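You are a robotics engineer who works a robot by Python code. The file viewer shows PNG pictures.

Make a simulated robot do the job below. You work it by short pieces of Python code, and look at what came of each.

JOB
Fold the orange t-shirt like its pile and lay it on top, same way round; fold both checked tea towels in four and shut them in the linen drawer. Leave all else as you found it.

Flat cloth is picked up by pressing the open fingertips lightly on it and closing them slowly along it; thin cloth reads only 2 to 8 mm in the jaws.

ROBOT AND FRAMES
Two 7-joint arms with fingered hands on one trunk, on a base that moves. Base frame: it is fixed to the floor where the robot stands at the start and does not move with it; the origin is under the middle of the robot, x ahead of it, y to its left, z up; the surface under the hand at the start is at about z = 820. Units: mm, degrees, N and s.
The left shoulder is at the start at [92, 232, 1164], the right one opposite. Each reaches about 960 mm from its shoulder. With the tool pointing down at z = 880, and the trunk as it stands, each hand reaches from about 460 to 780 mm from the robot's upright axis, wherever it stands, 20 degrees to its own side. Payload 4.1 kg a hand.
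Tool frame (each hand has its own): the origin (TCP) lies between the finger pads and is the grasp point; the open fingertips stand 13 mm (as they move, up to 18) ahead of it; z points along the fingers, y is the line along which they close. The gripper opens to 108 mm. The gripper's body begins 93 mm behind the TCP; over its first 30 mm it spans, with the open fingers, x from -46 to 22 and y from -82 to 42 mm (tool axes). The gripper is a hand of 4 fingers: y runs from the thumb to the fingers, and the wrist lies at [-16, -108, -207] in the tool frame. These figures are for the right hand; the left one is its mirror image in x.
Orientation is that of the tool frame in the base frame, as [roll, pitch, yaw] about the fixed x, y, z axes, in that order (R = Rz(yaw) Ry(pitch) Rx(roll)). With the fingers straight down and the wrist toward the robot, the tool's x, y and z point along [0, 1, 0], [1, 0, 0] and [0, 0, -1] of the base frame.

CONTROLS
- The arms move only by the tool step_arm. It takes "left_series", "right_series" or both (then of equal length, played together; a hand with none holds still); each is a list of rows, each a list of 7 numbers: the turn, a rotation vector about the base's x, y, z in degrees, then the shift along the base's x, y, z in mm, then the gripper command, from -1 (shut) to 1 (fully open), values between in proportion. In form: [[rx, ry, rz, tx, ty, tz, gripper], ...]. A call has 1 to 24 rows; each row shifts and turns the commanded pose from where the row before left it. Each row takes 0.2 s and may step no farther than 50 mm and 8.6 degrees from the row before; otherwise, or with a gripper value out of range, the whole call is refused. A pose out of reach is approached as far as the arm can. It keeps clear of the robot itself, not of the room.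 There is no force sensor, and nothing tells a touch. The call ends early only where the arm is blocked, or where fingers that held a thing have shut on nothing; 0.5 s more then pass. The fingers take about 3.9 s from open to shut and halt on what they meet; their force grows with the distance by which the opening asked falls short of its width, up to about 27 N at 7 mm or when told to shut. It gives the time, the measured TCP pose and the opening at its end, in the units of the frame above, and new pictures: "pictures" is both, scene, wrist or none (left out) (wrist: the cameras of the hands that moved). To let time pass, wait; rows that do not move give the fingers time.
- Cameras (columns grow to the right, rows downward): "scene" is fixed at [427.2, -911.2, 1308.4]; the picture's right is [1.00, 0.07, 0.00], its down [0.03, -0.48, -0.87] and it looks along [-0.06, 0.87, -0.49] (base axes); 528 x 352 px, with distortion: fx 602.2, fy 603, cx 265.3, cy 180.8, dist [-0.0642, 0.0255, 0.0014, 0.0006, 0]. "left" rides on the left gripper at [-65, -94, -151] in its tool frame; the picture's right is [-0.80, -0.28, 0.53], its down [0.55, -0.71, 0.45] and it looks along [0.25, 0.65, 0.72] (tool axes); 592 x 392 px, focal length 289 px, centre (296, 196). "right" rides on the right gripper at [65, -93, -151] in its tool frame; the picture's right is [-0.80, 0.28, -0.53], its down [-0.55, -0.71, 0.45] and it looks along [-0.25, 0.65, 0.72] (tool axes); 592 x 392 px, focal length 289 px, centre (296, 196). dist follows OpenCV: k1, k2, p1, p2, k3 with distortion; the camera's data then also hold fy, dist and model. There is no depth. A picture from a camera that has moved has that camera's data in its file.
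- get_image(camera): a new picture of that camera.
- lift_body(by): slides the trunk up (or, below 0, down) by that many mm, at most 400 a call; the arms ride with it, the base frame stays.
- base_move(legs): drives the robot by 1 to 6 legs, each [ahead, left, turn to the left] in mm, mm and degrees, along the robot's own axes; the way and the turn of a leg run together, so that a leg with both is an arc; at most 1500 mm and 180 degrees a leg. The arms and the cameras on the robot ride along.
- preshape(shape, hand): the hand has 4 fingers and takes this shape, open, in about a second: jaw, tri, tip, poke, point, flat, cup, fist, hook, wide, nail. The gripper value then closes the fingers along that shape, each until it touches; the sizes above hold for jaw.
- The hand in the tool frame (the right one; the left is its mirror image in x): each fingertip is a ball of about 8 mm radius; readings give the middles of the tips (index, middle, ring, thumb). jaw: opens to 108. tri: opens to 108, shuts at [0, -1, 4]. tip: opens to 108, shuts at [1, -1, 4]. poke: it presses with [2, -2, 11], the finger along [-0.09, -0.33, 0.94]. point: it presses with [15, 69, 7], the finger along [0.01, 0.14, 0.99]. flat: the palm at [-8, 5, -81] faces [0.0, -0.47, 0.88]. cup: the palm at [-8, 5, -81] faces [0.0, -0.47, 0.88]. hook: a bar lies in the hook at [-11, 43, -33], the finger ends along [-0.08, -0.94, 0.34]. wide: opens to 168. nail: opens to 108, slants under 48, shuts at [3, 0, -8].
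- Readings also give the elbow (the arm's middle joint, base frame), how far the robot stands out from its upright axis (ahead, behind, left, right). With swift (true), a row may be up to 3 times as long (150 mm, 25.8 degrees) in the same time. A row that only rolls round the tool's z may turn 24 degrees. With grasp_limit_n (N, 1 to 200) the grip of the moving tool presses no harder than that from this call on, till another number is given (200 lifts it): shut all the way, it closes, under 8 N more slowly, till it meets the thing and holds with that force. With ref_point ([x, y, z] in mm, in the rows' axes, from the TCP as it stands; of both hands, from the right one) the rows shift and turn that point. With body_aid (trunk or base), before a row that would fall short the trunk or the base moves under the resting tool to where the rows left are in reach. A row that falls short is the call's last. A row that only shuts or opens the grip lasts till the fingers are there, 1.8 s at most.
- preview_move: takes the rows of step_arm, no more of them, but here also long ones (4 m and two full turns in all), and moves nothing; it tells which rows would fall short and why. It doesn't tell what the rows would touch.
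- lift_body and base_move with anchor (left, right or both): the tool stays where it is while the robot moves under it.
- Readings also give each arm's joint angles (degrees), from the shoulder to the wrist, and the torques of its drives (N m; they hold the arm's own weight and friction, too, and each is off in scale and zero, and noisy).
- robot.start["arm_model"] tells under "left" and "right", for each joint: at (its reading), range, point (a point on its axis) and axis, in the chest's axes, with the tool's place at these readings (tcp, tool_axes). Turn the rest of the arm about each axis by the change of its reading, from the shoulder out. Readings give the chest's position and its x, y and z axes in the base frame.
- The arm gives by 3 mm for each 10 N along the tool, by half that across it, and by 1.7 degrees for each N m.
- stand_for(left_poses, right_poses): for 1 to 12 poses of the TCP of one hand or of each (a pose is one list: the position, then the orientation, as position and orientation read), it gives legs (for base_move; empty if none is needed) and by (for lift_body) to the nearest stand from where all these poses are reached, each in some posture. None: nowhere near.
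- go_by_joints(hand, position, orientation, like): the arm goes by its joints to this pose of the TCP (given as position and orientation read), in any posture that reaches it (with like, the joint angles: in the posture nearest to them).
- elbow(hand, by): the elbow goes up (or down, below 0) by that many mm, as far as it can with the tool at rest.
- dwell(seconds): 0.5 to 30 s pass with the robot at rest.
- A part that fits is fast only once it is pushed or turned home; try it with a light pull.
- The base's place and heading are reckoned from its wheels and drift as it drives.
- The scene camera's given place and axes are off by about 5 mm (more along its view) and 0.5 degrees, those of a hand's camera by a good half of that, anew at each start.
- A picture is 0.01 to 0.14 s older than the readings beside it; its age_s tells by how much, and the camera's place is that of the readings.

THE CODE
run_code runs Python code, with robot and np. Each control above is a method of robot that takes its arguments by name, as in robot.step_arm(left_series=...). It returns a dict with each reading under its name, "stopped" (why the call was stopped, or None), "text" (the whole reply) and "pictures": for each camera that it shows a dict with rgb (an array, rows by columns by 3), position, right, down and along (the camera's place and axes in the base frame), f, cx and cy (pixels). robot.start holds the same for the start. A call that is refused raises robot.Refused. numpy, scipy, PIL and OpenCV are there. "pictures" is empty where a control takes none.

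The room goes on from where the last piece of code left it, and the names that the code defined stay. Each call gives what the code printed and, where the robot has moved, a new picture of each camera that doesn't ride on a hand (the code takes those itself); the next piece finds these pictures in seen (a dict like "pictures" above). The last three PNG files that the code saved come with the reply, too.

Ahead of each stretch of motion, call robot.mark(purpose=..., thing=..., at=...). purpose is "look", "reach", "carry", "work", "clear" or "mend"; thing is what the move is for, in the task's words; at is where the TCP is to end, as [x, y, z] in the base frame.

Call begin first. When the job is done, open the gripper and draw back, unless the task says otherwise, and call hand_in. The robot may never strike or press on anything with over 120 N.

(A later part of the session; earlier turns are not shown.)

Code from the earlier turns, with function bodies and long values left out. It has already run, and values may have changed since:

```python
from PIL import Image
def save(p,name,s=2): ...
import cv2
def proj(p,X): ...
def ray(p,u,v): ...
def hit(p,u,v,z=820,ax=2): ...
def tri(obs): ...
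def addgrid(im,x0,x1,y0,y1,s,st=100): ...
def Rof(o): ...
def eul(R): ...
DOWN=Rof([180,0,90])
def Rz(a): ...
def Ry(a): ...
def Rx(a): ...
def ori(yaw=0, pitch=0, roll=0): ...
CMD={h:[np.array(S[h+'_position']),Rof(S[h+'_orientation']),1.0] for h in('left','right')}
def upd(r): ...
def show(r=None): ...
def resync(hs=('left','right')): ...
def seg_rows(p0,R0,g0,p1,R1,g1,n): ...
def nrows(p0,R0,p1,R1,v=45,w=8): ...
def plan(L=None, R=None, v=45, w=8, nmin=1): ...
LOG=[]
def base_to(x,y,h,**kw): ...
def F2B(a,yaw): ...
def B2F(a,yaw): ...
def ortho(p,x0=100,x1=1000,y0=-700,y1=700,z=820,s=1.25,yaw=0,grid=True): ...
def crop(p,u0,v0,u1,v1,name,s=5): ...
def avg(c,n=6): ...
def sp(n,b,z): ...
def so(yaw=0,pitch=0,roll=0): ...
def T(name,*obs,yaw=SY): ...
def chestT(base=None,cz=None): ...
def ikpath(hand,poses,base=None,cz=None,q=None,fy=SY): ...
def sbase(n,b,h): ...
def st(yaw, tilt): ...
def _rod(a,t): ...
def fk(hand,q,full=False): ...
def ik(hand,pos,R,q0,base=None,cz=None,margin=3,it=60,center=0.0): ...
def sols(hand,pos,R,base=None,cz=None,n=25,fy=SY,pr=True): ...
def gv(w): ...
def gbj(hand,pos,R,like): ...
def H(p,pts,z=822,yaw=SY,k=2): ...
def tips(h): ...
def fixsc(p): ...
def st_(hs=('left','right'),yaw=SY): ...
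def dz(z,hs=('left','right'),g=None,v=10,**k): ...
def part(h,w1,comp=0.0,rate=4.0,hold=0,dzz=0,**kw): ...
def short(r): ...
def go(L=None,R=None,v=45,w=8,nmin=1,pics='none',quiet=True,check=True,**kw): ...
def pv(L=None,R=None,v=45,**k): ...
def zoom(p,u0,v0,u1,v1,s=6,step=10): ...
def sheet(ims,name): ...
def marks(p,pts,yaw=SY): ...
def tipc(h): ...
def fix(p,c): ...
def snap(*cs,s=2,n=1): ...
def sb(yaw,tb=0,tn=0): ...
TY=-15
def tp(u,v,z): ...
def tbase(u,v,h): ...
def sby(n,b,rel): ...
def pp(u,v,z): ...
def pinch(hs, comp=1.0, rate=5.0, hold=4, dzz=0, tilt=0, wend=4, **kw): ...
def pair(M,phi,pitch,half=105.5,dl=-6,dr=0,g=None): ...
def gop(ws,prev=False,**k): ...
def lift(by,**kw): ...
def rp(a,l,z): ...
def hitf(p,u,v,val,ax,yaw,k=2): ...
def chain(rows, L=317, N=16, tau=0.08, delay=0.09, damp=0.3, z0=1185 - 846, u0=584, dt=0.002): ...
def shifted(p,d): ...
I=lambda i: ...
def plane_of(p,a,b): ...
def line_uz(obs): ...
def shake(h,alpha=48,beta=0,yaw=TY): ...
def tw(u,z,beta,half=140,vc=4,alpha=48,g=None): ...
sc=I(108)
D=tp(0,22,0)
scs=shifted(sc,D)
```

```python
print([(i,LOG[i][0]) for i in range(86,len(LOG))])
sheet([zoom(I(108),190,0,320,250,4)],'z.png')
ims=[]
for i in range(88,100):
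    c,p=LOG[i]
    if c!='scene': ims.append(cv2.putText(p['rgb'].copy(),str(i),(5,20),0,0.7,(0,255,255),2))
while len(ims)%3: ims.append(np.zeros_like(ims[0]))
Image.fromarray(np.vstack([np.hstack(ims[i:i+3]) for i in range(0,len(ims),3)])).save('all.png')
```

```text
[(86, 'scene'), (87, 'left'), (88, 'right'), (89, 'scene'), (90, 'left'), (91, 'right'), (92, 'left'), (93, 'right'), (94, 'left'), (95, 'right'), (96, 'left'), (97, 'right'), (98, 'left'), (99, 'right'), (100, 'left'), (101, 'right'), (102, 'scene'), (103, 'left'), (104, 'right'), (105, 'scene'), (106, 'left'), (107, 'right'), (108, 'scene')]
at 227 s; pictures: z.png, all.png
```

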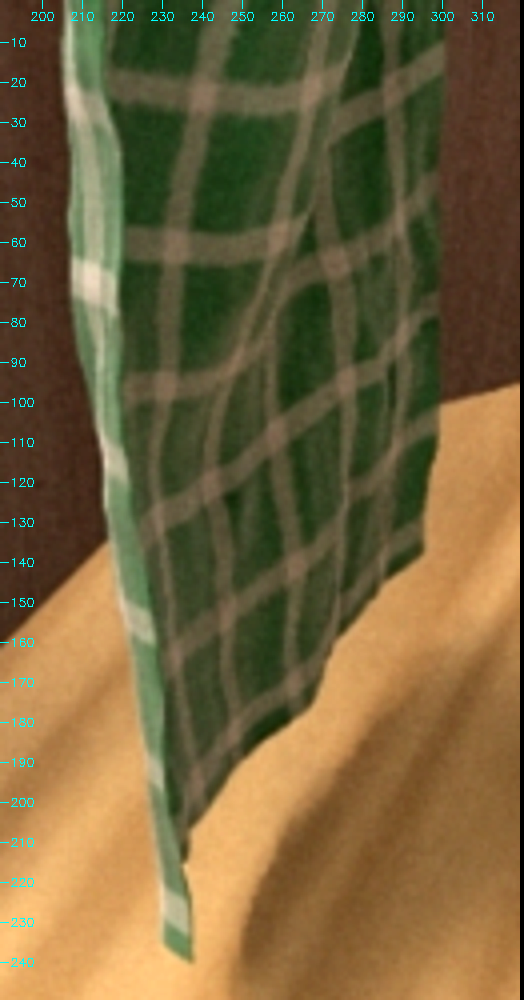

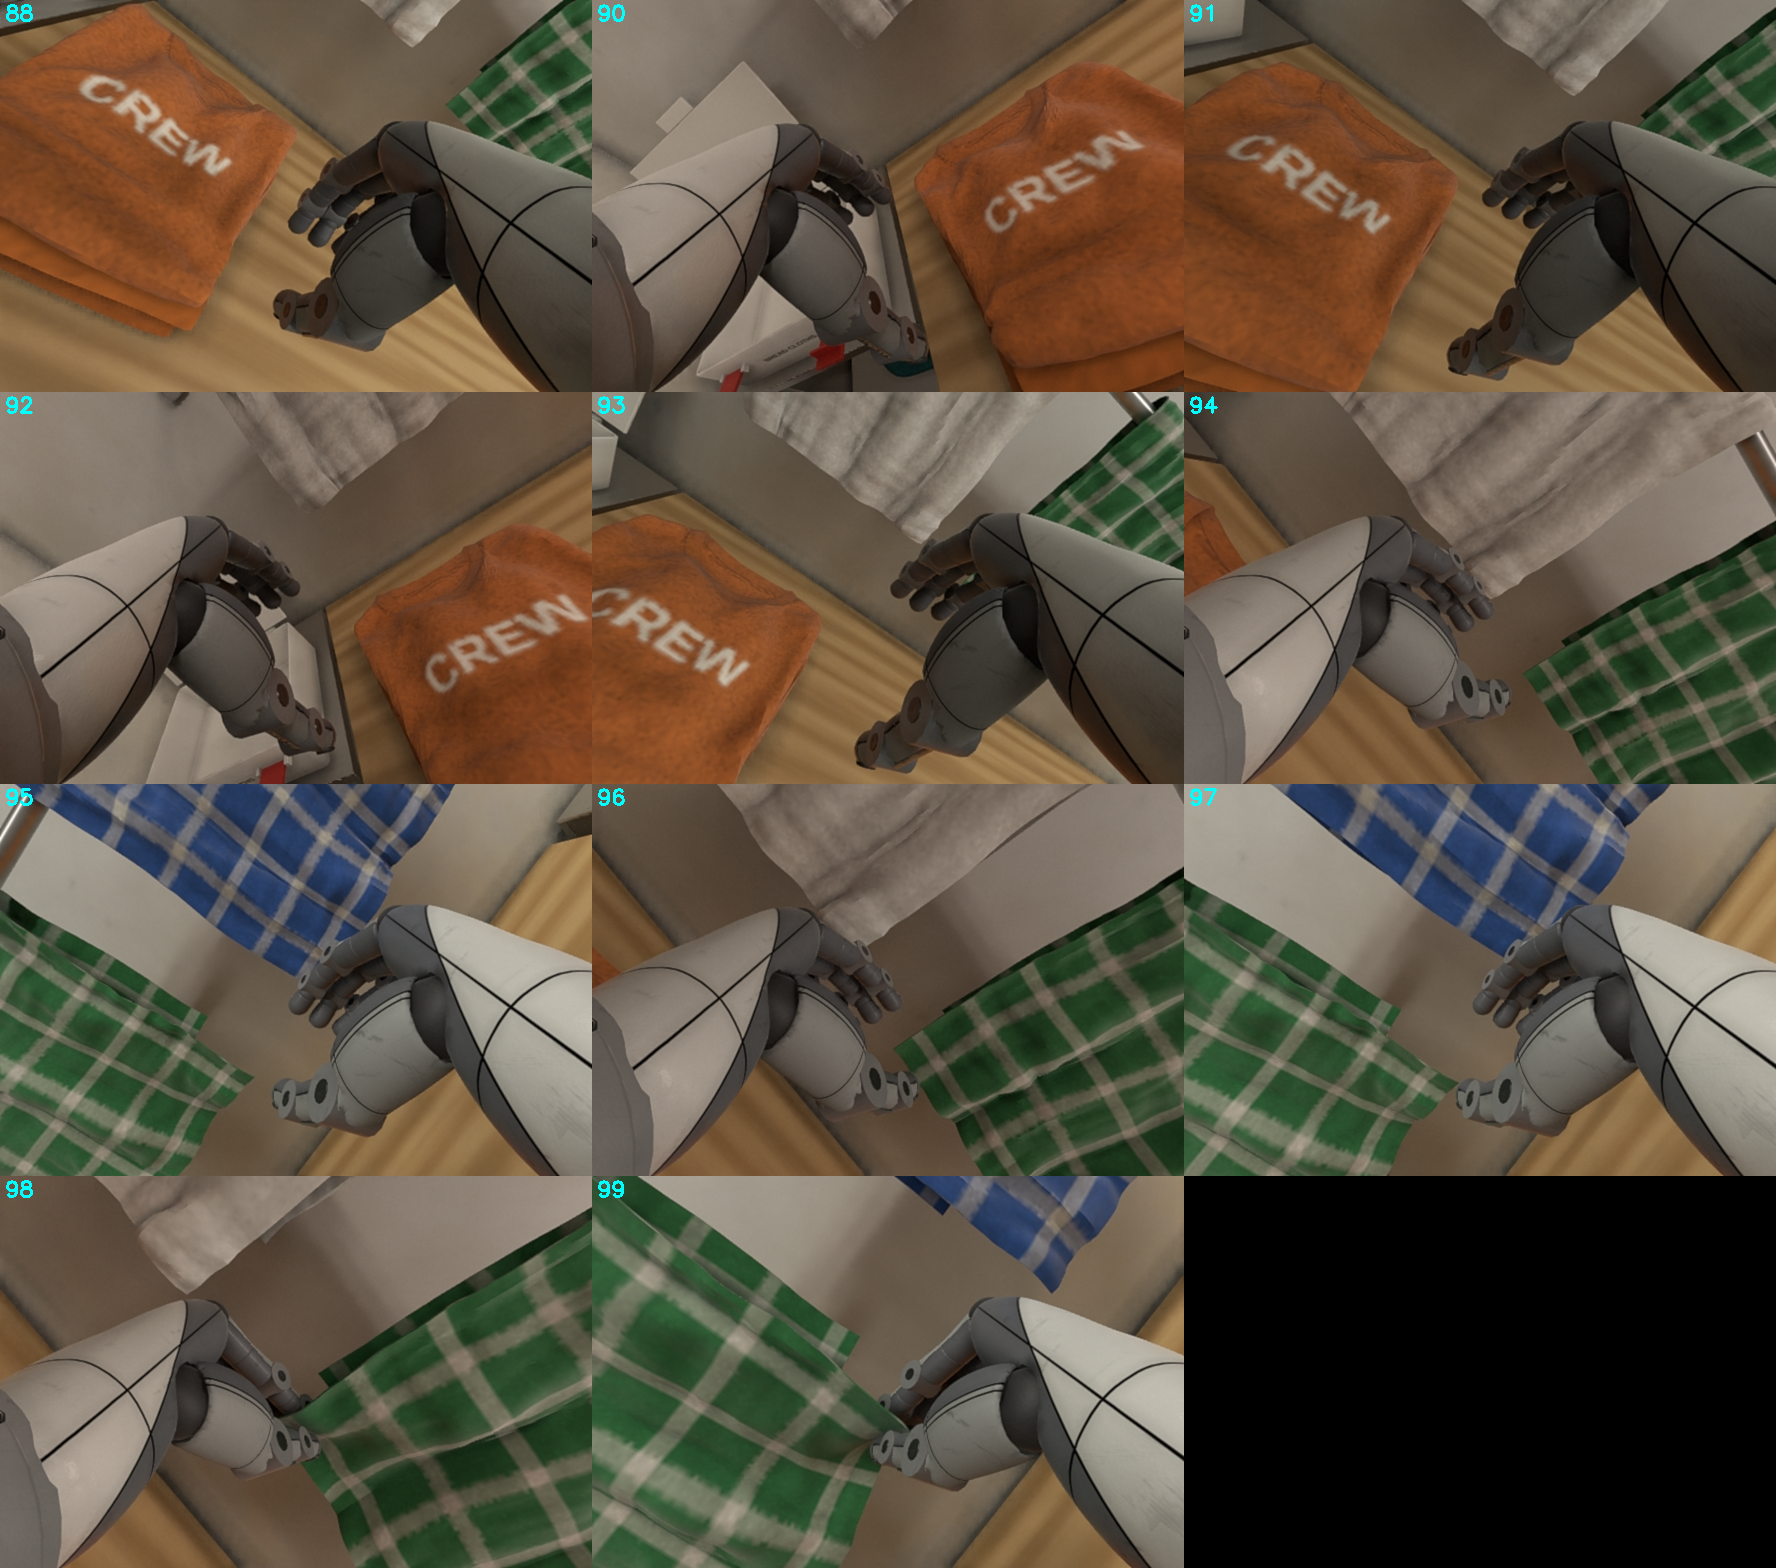

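```python
for u,v in [(211,27),(212,71),(218,115),(224,155),(228,193),(233,227),(235,239)]: print(hitf(scs,u,v,-155,1,TY,k=1))
def wallview(p,u,v0,v1,z0,z1,s=0.7):
    vs=np.arange(v1,v0,-s); zs=np.arange(z1,z0,-s); Z,V=np.meshgrid(zs,vs,indexing='ij')
    uv=np.nan_to_num(proj(p,F2B(np.stack([np.full_like(Z,u),V,Z],-1),TY)),nan=-99).astype(np.float32)
    im=np.ascontiguousarray(cv2.remap(p['rgb'],uv[...,0],uv[...,1],cv2.INTER_CUBIC))
    for v in range(int(v0//50+1)*50,int(v1),50):
        x=int((v1-v)/s); cv2.line(im,(x,0),(x,10),(0,255,255),1); cv2.putText(im,str(v),(x-15,24),0,0.45,(0,255,255),1)
    for z in range(int(z0//50+1)*50,int(z1),50):
        y=int((z1-z)/s); cv2.line(im,(0,y),(10,y),(0,255,255),1); cv2.putText(im,str(z),(12,y+4),0,0.45,(0,255,255),1)
    return im
best=[]
for i,(c,p) in enumerate(LOG[:96]):
    if c=='scene': continue
    uv=proj(p,np.array([tp(750,v,z) for v in (-180,160) for z in (1040,1200)]))
    ok=np.isfinite(uv).all() and (uv>0).all() and (uv[:,0]<592).all() and (uv[:,1]<392).all()
    if ok: best.append((i,c,round(float(np.linalg.norm(uv[0]-uv[2])))))
print(best)
best.sort(key=lambda t:-t[2])
sheet([wallview(I(b[0]),748,-220,200,1000,1360) for b in best[:3]],'z.png')
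```

```text
[ 373. -155. 1135.]
[ 371. -155. 1085.]
[ 376. -155. 1032.]
[ 382. -155.  981.]
[ 385. -155.  928.]
[ 390. -155.  879.]
[ 392. -155.  860.]
[(76, 'right', 157)]
at 227 s; pictures: z.png
```

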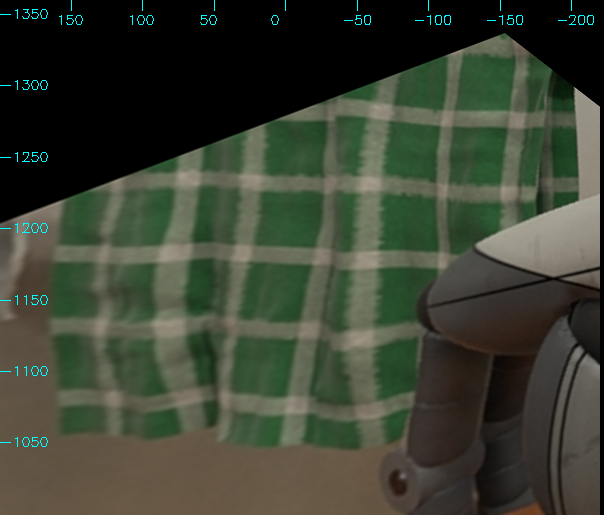

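```python
robot.mark(purpose='work',thing='green checked tea towel',at=[float(x) for x in tp(650,4,1040)])
ws=[tw(352,1318,15,150),tw(368,1294,17,152),tw(420,1250,22,152),tw(540,1140,34,152),tw(650,1040,45,152)]
gop(ws,v=[10,18,28,32,30])
show()
snap('left','right','scene');
```

```text
t 232.3 stopped: None base [-252.0, 66.9, -15.0] chest z 1222.1
  left [669.7, -18.1, 1038.9] [-131.9, 44.8, 165.4] w 0.0 q [60.7, 30.3, -36.6, 68.9, 40.7, -62.1, 123.4] elb [253.0, 294.0, 1098.0]
  right [591.7, -312.5, 1038.3] [-132.0, -45.0, -15.1] w 0.0 q [57.8, 13.8, -8.6, 64.6, 21.6, -71.3, 105.7] elb [93.0, -297.0, 1055.0]
LOG 109 left
LOG 110 right
LOG 111 scene
at 233 s; pictures: scene, left.png, right.png, scene.png
```

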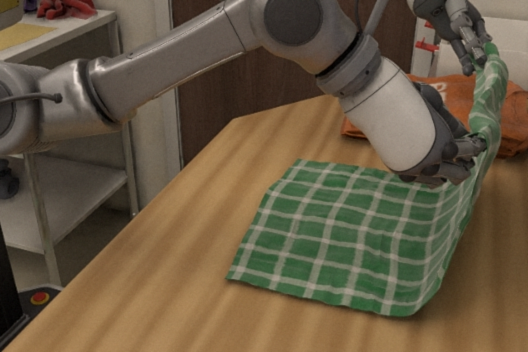

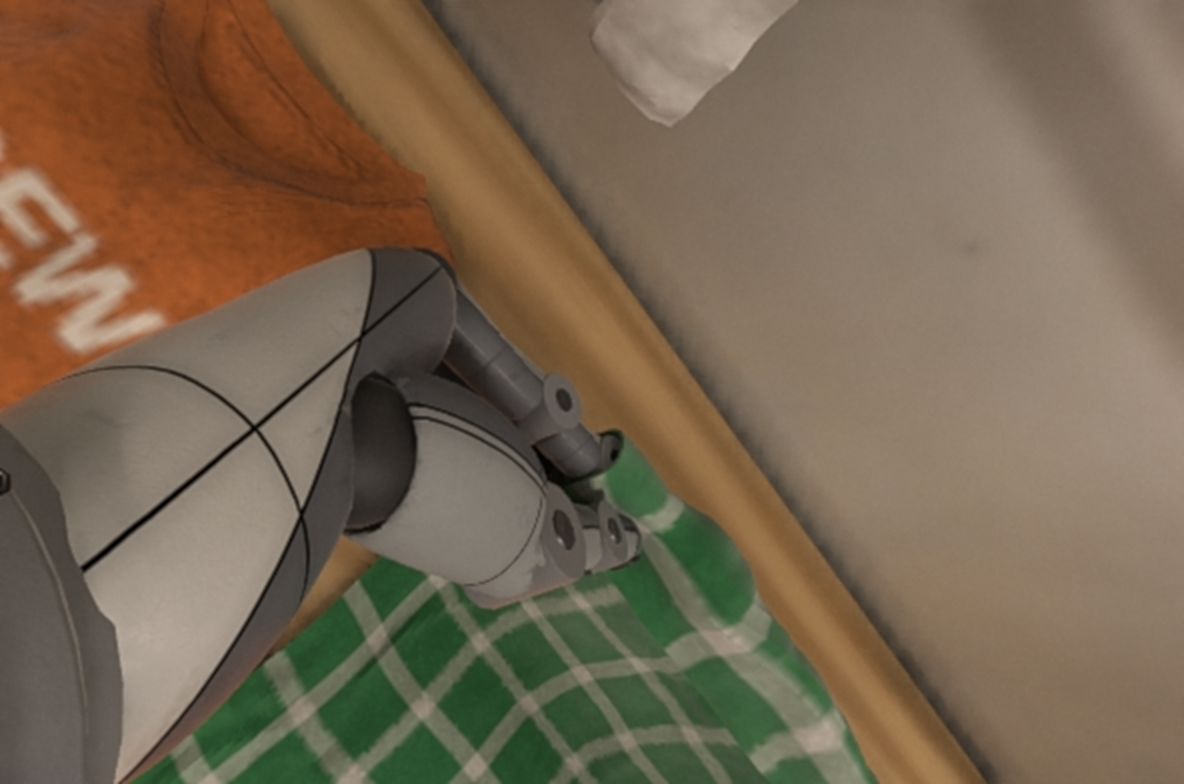

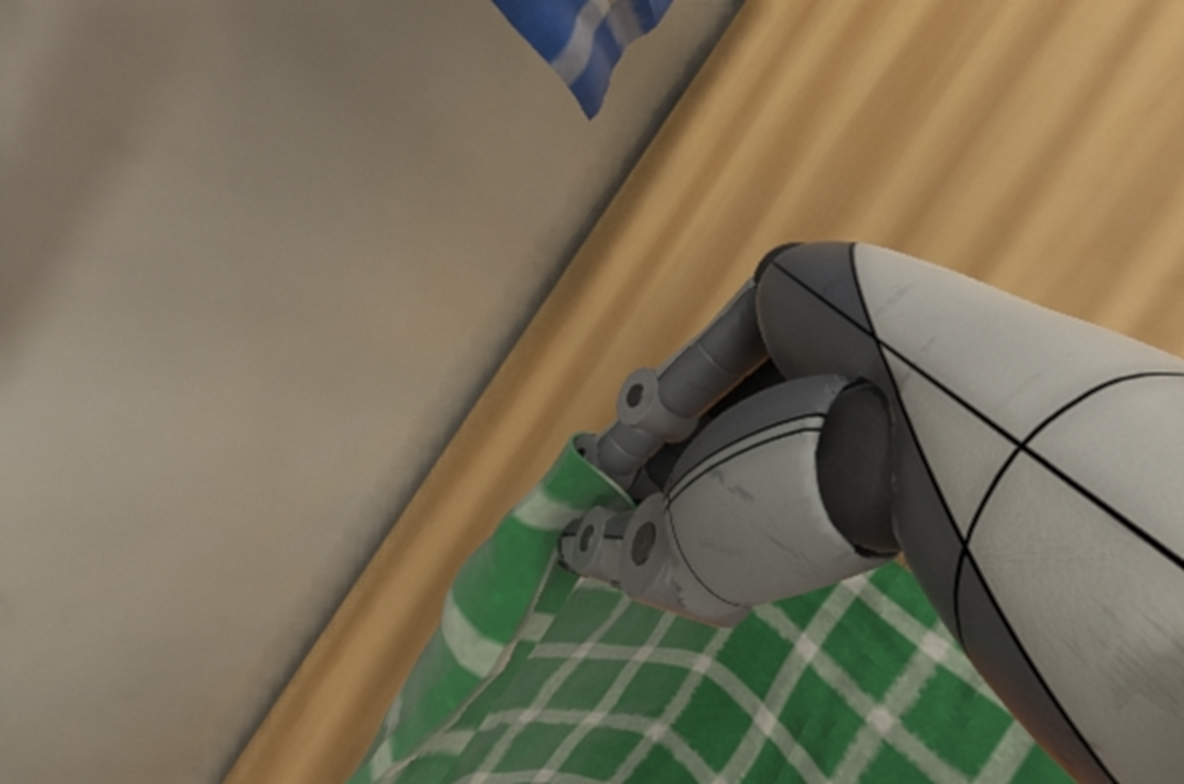

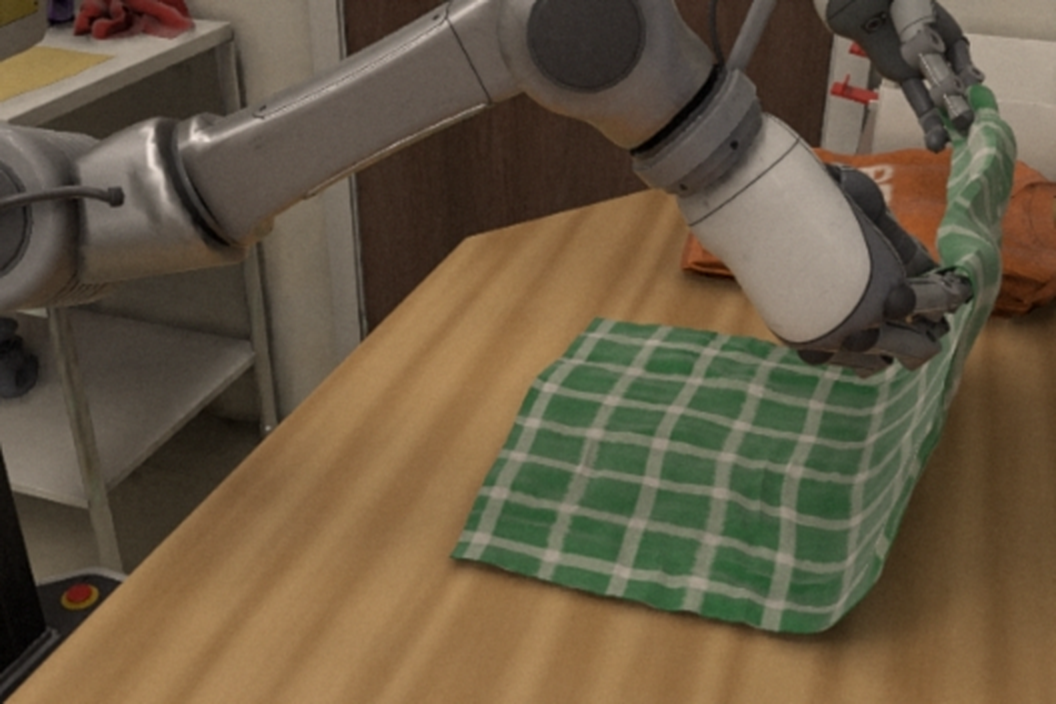

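```python
scs=shifted(I(111),D)
H(scs,[(452,556),(597,318),(820,632),(700,617),(770,340)],z=822,yaw=TY)
sheet([ortho(scs,300,780,-260,280,822,1.0,TY),ortho(I(109),300,780,-260,280,822,1.0,TY),ortho(I(110),300,780,-260,280,822,1.0,TY)],'z.png')
sheet([zoom(I(111),380,20,528,330,4)],'z2.png')
```

```text
[(391, -188), (382, 161), (625, -184), (555, -193), (534, 170)]
at 233 s; pictures: z.png, z2.png
```

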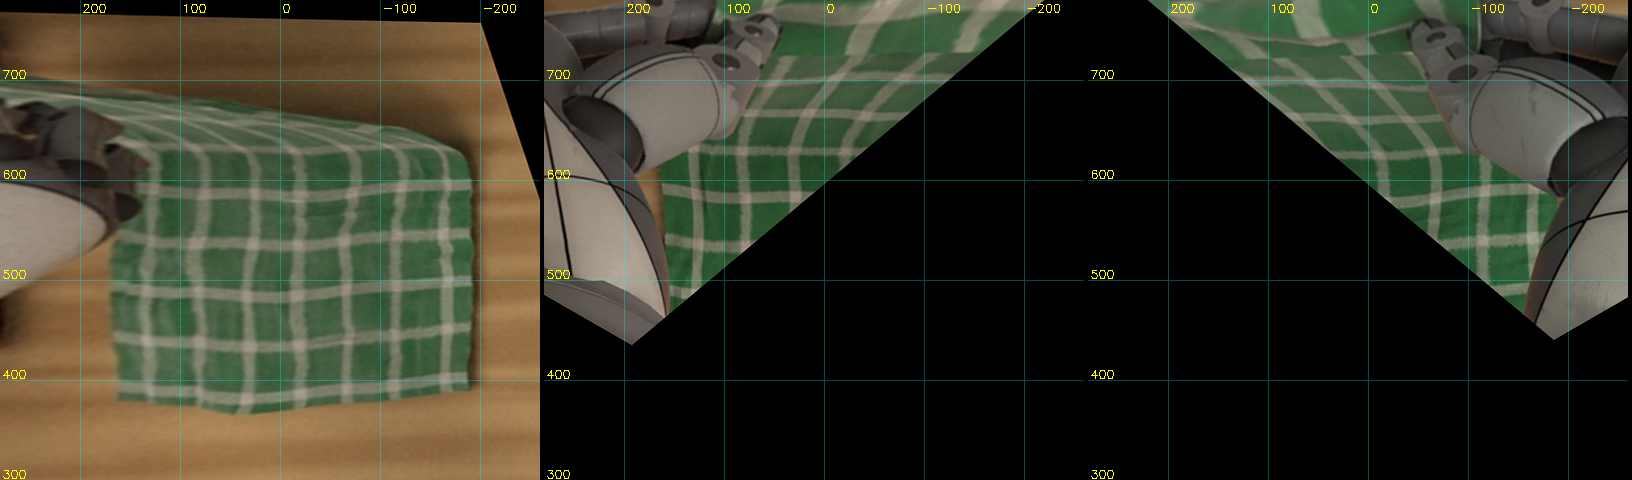

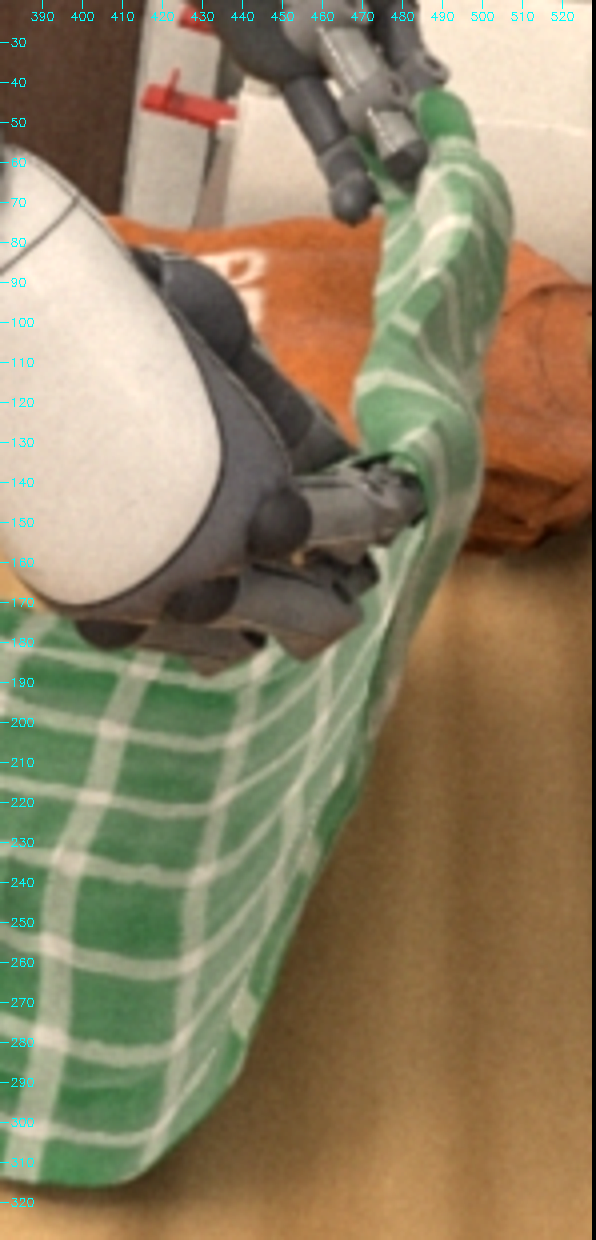

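```python
robot.mark(purpose='work',thing='green checked tea towel',at=[float(x) for x in tp(425,-20,866)])
ws=[tw(650,1012,47,151,0),tw(615,978,51,151,-6),tw(545,932,57,151,-14),tw(475,890,63,151,-19),tw(428,866,68,151,-21)]
gop(ws,v=[20,26,28,24,14])
show()
snap('left','right','scene');
```

```text
t 237.6 stopped: None base [-252.1, 66.9, -15.0] chest z 1221.5
  left [447.8, 15.1, 866.1] [-132.2, 21.7, 165.2] w 0.0 q [37.0, 34.6, -39.2, 103.5, 41.4, -83.6, 140.3] elb [169.0, 382.0, 985.0]
  right [369.7, -277.2, 865.1] [-132.2, -21.9, -15.0] w 0.0 q [28.6, 14.4, -11.5, 100.2, 24.4, -98.3, 113.8] elb [-52.0, -307.0, 911.0]
LOG 112 left
LOG 113 right
LOG 114 scene
at 238 s; pictures: scene, left.png, right.png, scene.png
```

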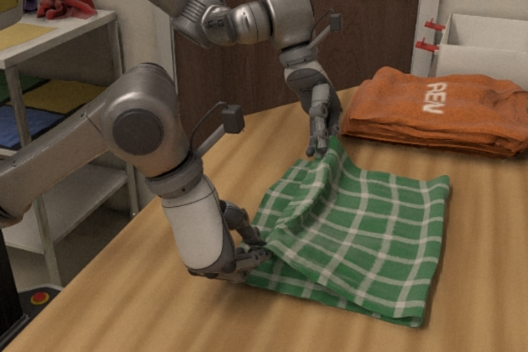

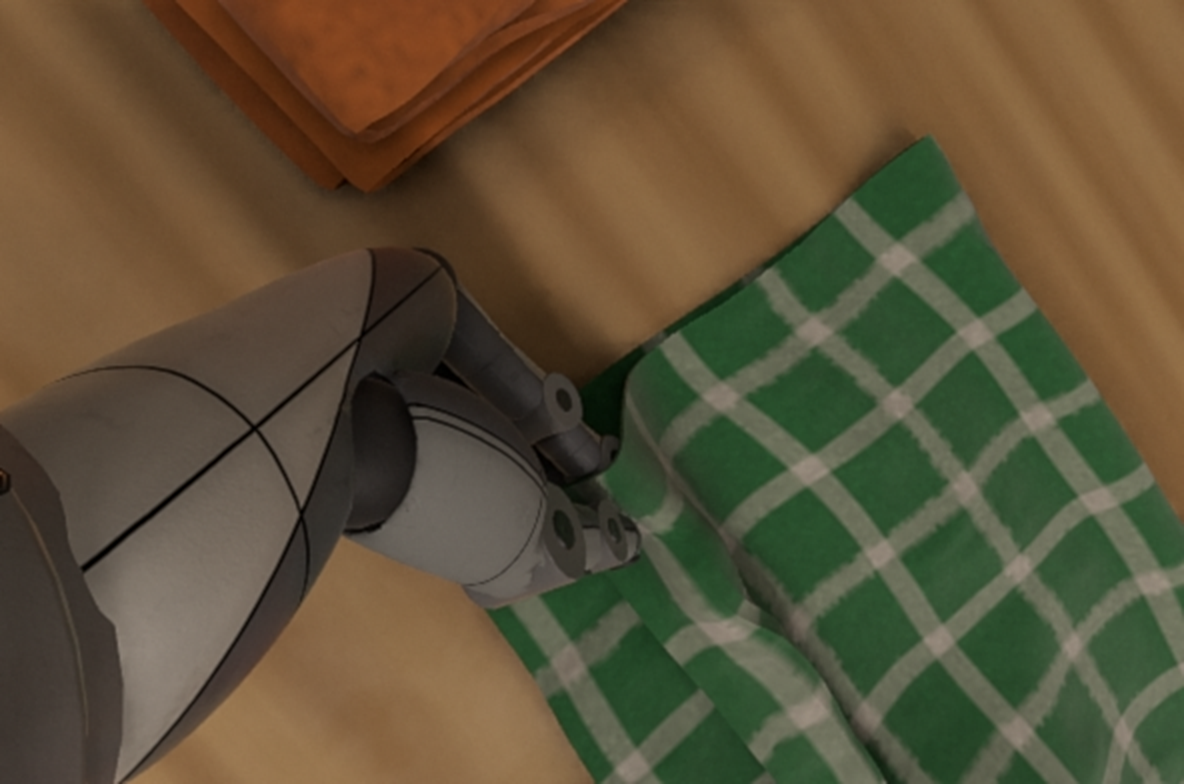

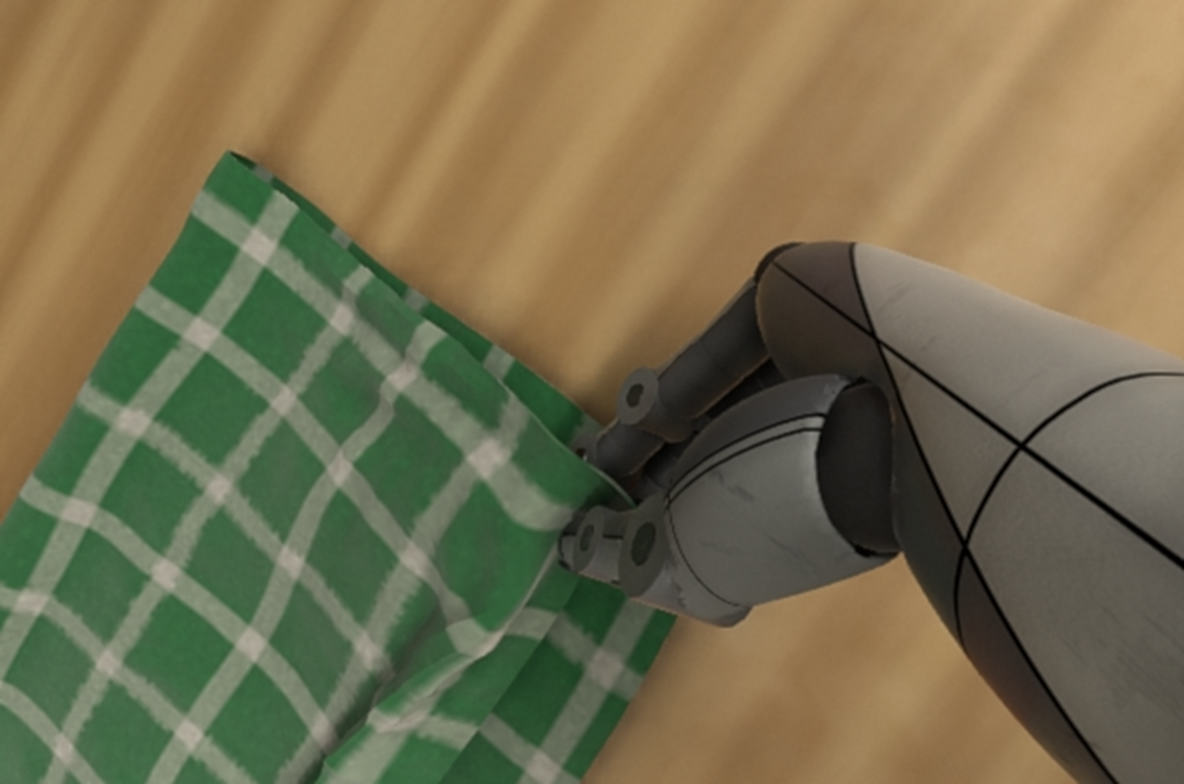

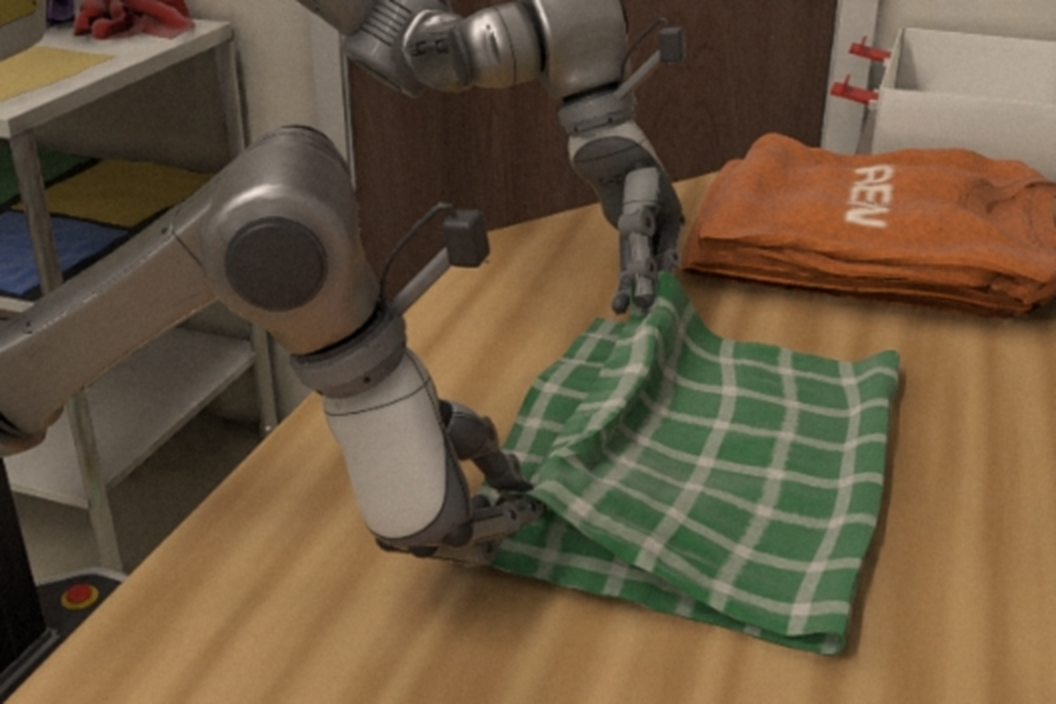

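```python
scs=shifted(I(114),D)
sheet([ortho(scs,330,700,-240,230,824,0.8,TY),ortho(I(112),330,700,-240,230,824,0.8,TY),ortho(I(113),330,700,-240,230,824,0.8,TY)],'z.png')
for h in ('left','right'): print(h,np.round([B2F(t,TY) for t in tips(h)]))
```

```text
left [[440. 129. 866.]
 [421. 127. 858.]
 [403. 130. 856.]
 [428. 121. 870.]]
right [[ 441. -171.  865.]
 [ 422. -171.  858.]
 [ 404. -171.  854.]
 [ 429. -165.  868.]]
at 238 s; pictures: z.png
```

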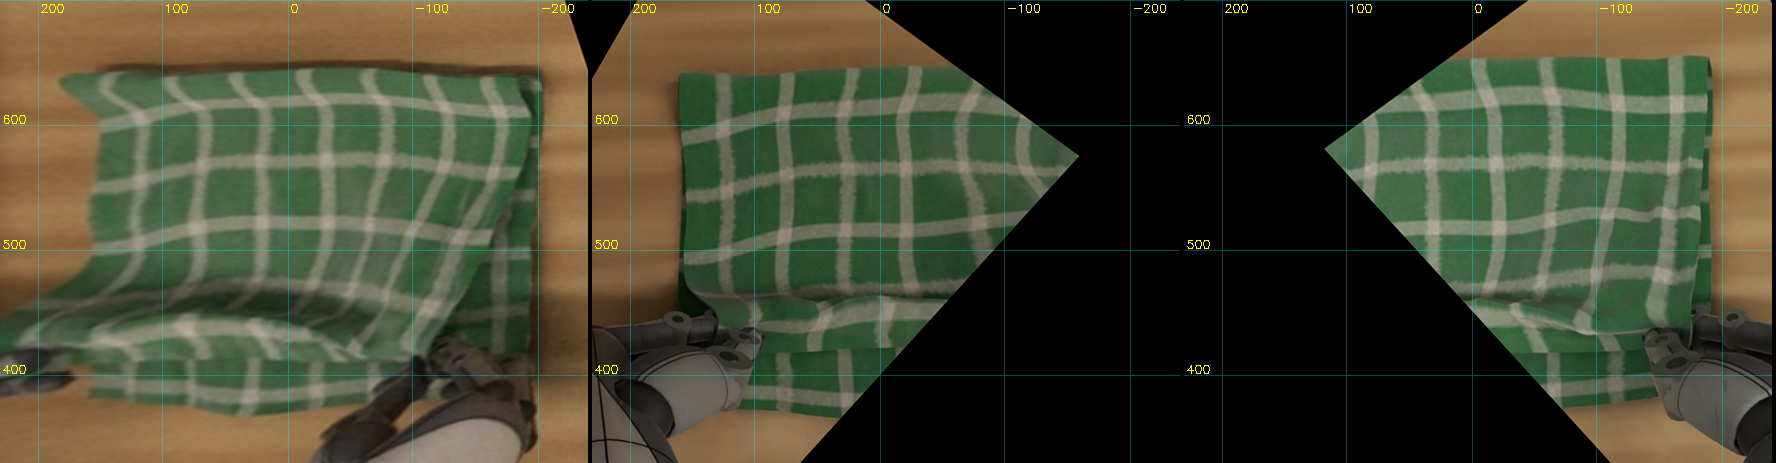

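```python
robot.mark(purpose='work',thing='green checked tea towel',at=[float(x) for x in tp(402,-20,858)])
RL=shake('left',48,74); RR=shake('right',48,74)
go(L=[(tp(401,131,858),RL,None)],R=[(tp(402,-174,859),RR,None)],v=9)
show()
snap('left','right','scene');
scs=shifted(I(-1),D)
sheet([ortho(scs,330,700,-240,230,824,0.8,TY),ortho(I(-3),330,700,-240,230,824,0.8,TY),ortho(I(-2),330,700,-240,230,824,0.8,TY)],'z.png')
```

```text
t 238.8 stopped: None base [-252.1, 66.9, -15.0] chest z 1221.5
  left [421.5, 23.0, 857.9] [-132.2, 15.9, 165.0] w 0.0 q [36.2, 35.1, -38.5, 105.7, 45.8, -88.5, 141.5] elb [166.0, 387.0, 983.0]
  right [344.8, -272.5, 858.1] [-132.2, -15.8, -14.9] w 0.0 q [28.2, 14.1, -10.6, 101.5, 26.7, -105.0, 114.8] elb [-54.0, -305.0, 909.0]
LOG 115 left
LOG 116 right
LOG 117 scene
at 239 s; pictures: scene, right.png, scene.png, z.png
```

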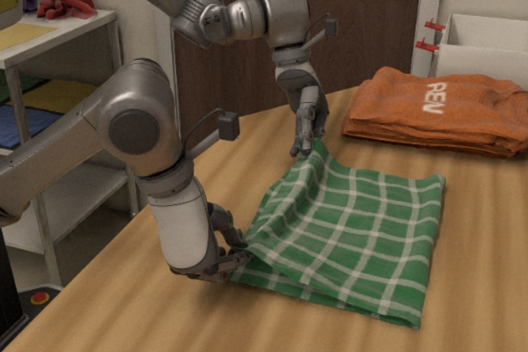

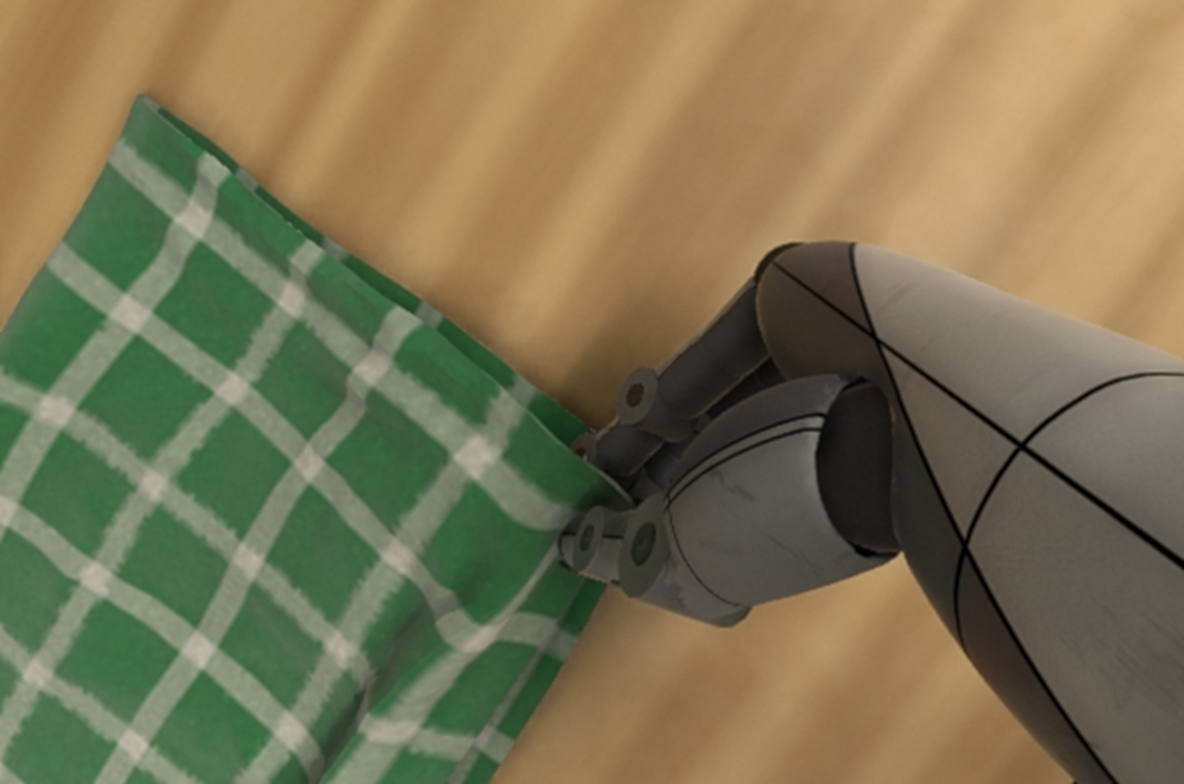

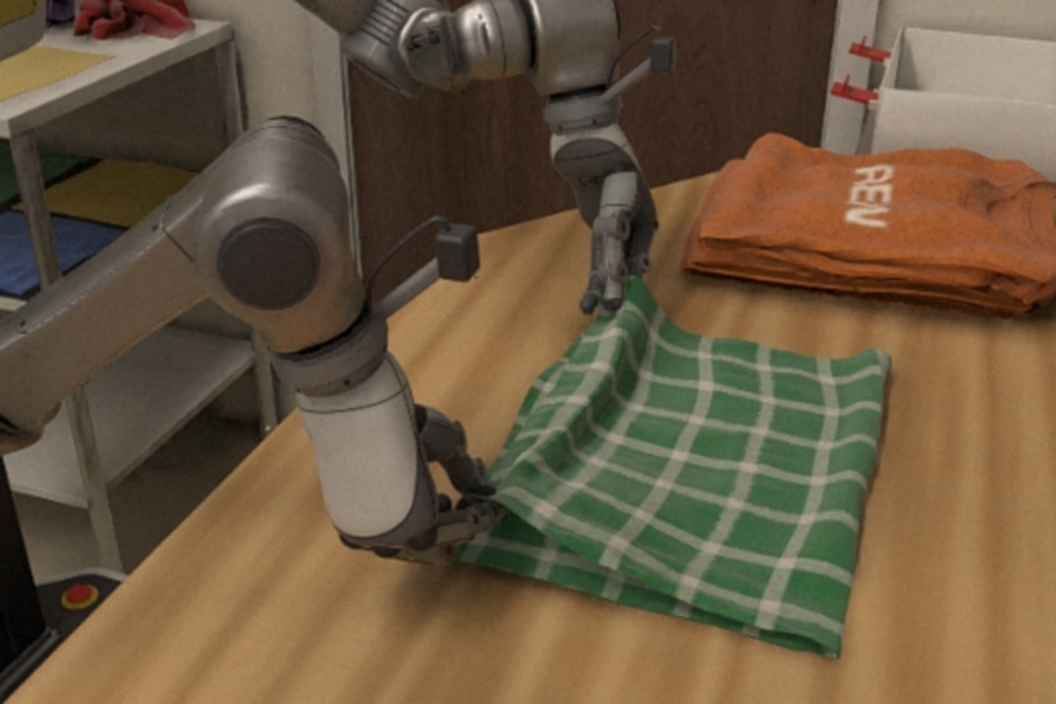

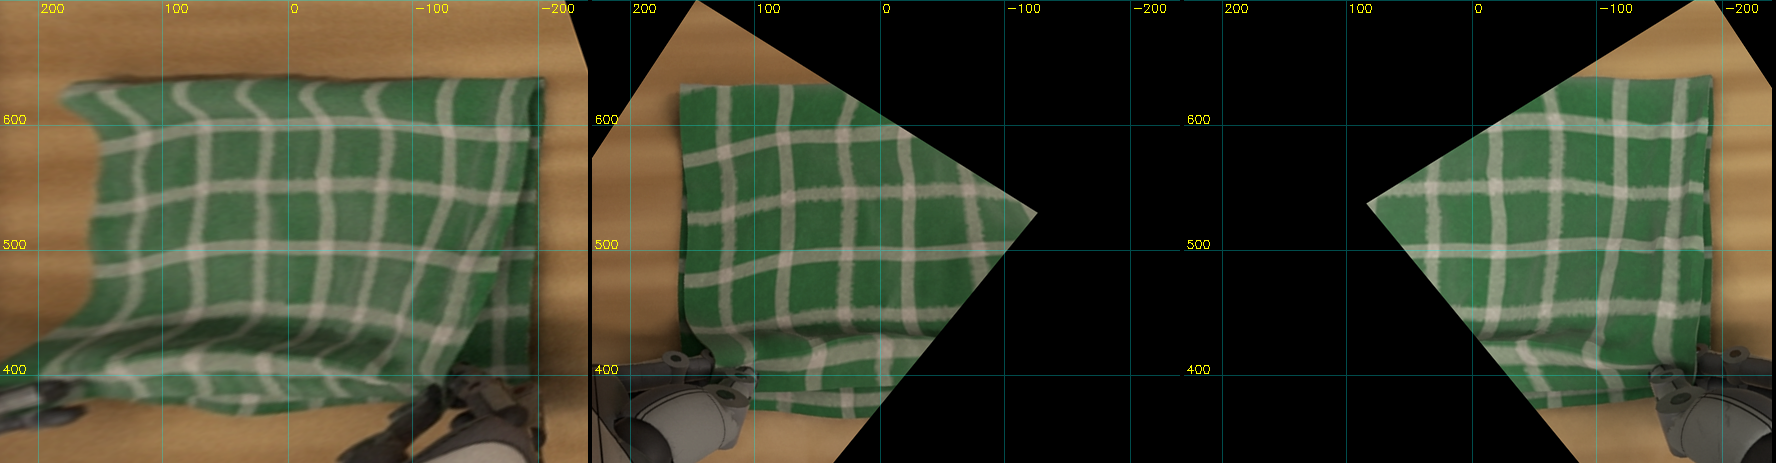

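```python
def tb(yaw,tv=0,tu=0): return Rz(TY)*Rx(tv)*Ry(-tu)*Rz(yaw)*DOWN  # tv>0: fingertips lean toward +v
for bu,bv,cz in ((-120,-10,1221),(-90,-10,1221),(-120,-10,1141)):
    print('---',bu,bv,cz)
    b=tbase(bu,bv,-15)
    ikpath('left',[(tp(410,200,900),shake('left',48,80)),(tp(405,140,833),tb(-85)),(tp(405,0,950),tb(-85,15)),(tp(405,-175,840),tb(-85,30))],base=b,cz=cz,fy=TY)
    ikpath('right',[(tp(500,-150,950),tb(55)),(tp(610,140,833),tb(80)),(tp(610,0,950),tb(80,15)),(tp(610,-175,840),tb(80,30))],base=b,cz=cz,fy=TY)
```

```text
--- -120 -10 1221
left [410. 200. 900.] q [ 23.  49. -27. 131.  59. -99. 147.] err 0.0 0.0 elb [118. 497. 991.]
left [405. 140. 833.] q [ 41.  57. -56. 119.  80. -55. -25.] err 0.0 0.0 elb [ 187.  507. 1076.]
left [405.  -0. 950.] q [ 65.  39. -62. 119.  75. -78.   4.] err 0.0 0.0 elb [ 311.  377. 1126.]
left [ 405. -175.  840.] q [ 72.   5. -77.  84.  67. -80.   6.] err 0.0 0.0 elb [ 326.  148. 1098.]
right [ 500. -150.  950.] q [ 40.  42. -32. 116.  62. -79.   4.] err 0.0 0.0 elb [ 217. -461. 1023.]
right [610. 140. 833.] q [ 69.  -0. -48.  41.  75. -60. -41.] err 0.1 0.0 elb [ 316. -147. 1088.]
right [610.  -0. 950.] q [ 58.  24. -35.  75.  85. -68. -37.] err 0.0 0.0 elb [ 311. -324. 1064.]
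right [ 610. -175.  840.] q [ 48.  30. -21.  52. 106. -76. -75.] err 0.1 0.0 elb [ 269. -384. 1027.]
--- -90 -10 1221
left [410. 200. 900.] q [  20.   50.  -26.  136.   58. -100.  149.] err 0.1 0.0 elb [128. 505. 988.]
left [405. 140. 833.] q [ 40.  59. -58. 124.  77. -53. -21.] err 0.0 0.0 elb [ 204.  520. 1080.]
left [405.  -0. 950.] q [ 64.  39. -62. 125.  73. -78.   8.] err 0.0 0.0 elb [ 337.  383. 1122.]
left [ 405. -175.  840.] q [ 71.   5. -78.  89.  65. -82.  11.] err 0.0 0.0 elb [ 355.  154. 1092.]
right [ 500. -150.  950.] q [ 37.  43. -31. 122.  61. -80.   7.] err 0.0 0.0 elb [ 232. -471. 1016.]
right [610. 140. 833.] q [ 63.   4. -50.  57.  69. -61. -30.] err 0.0 0.0 elb [ 341. -186. 1056.]
right [610.  -0. 950.] q [ 55.  26. -35.  84.  83. -68. -32.] err 0.0 0.0 elb [ 327. -344. 1048.]
right [ 610. -175.  840.] q [ 42.  33. -22.  65. 106. -73. -69.] err 0.0 0.0 elb [ 268. -412. 1005.]
--- -120 -10 1141
left [410. 200. 900.] q [  30.   50.  -19.  135.   70. -108.  153.] err 0.2 0.0 elb [153. 498. 940.]
left [405. 140. 833.] q [ 39.  55. -41. 124.  83. -69. -22.] err 0.0 0.0 elb [186. 503. 986.]
left [405.  -0. 950.] q [ 67.  37. -50. 120.  81. -89.   5.] err 0.0 0.0 elb [ 321.  363. 1062.]
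left [ 405. -175.  840.] q [ 76.   6. -69.  88.  70. -89.   8.] err 0.2 0.0 elb [ 336.  151. 1048.]
right [ 500. -150.  950.] q [ 46.  41. -26. 117.  67. -88.   7.] err 0.0 0.0 elb [ 245. -452.  973.]
right [610. 140. 833.] q [ 71.   4. -45.  52.  72. -67. -32.] err 0.0 0.0 elb [ 329. -171. 1025.]
right [610.  -0. 950.] q [ 62.  24. -30.  78.  85. -75. -31.] err 0.0 0.0 elb [ 324. -321. 1013.]
right [ 610. -175.  840.] q [ 48.  33. -17.  65. 103. -78. -62.] err 0.0 0.0 elb [ 265. -403.  955.]
at 239 s; pictures: none, as the robot has not moved
```

```python
def rel(h,w,out,up,back=0):
    s=1 if h=='left' else -1; p,R,_=CMD[h]
    p1=p-R.apply([0,1,0])*w*0.42
    return [(p1,R,gv(w)),(p1+tp(-back,s*out,up),R,gv(w))]
Lw=rel('left',22,42,6)+[(tp(385,200,930),tb(50,-28),gv(40)),(tp(330,200,950),tb(0,-5),gv(46)),(tp(290,190,940),tb(-45),gv(46)),(tp(255,175,925),tb(-85),gv(46))]
Rw=rel('right',22,42,6)+[(tp(400,-240,930),tb(-50,28),gv(40)),(tp(415,-200,950),tb(0,5),gv(46)),(tp(435,-110,950),tb(40),gv(46)),(tp(450,-10,940),tb(80),gv(46))]
pv(L=Lw,R=Rw)
print([np.round(B2F(w[0],TY)) for w in Lw[:2]+Rw[:2]])
```

```text
every row is in reach
[array([399., 125., 865.]), array([399., 167., 871.]), array([ 400., -168.,  866.]), array([ 400., -210.,  872.])]
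at 239 s; pictures: scene
```

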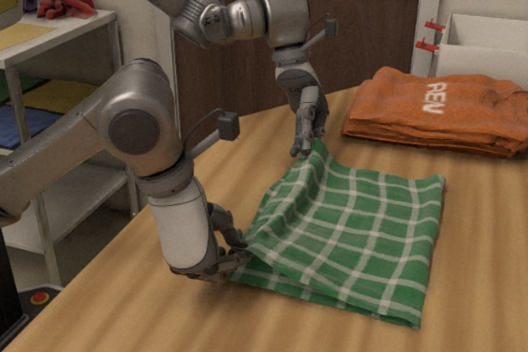

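```python
robot.mark(purpose='clear',thing='green checked tea towel',at=[float(x) for x in tp(399,167,873)])
Lw[1]=(Lw[1][0]+tp(-5,0,2),)+Lw[1][1:]; Rw[1]=(Rw[1][0]+tp(-5,0,2),)+Rw[1][1:]
go(L=Lw[:2],R=Rw[:2],v=[5,12],nmin=[5,4])
snap('left','right','scene');
```

```text
LOG 118 left
LOG 119 right
LOG 120 scene
at 241 s; pictures: scene, left.png, right.png, scene.png
```

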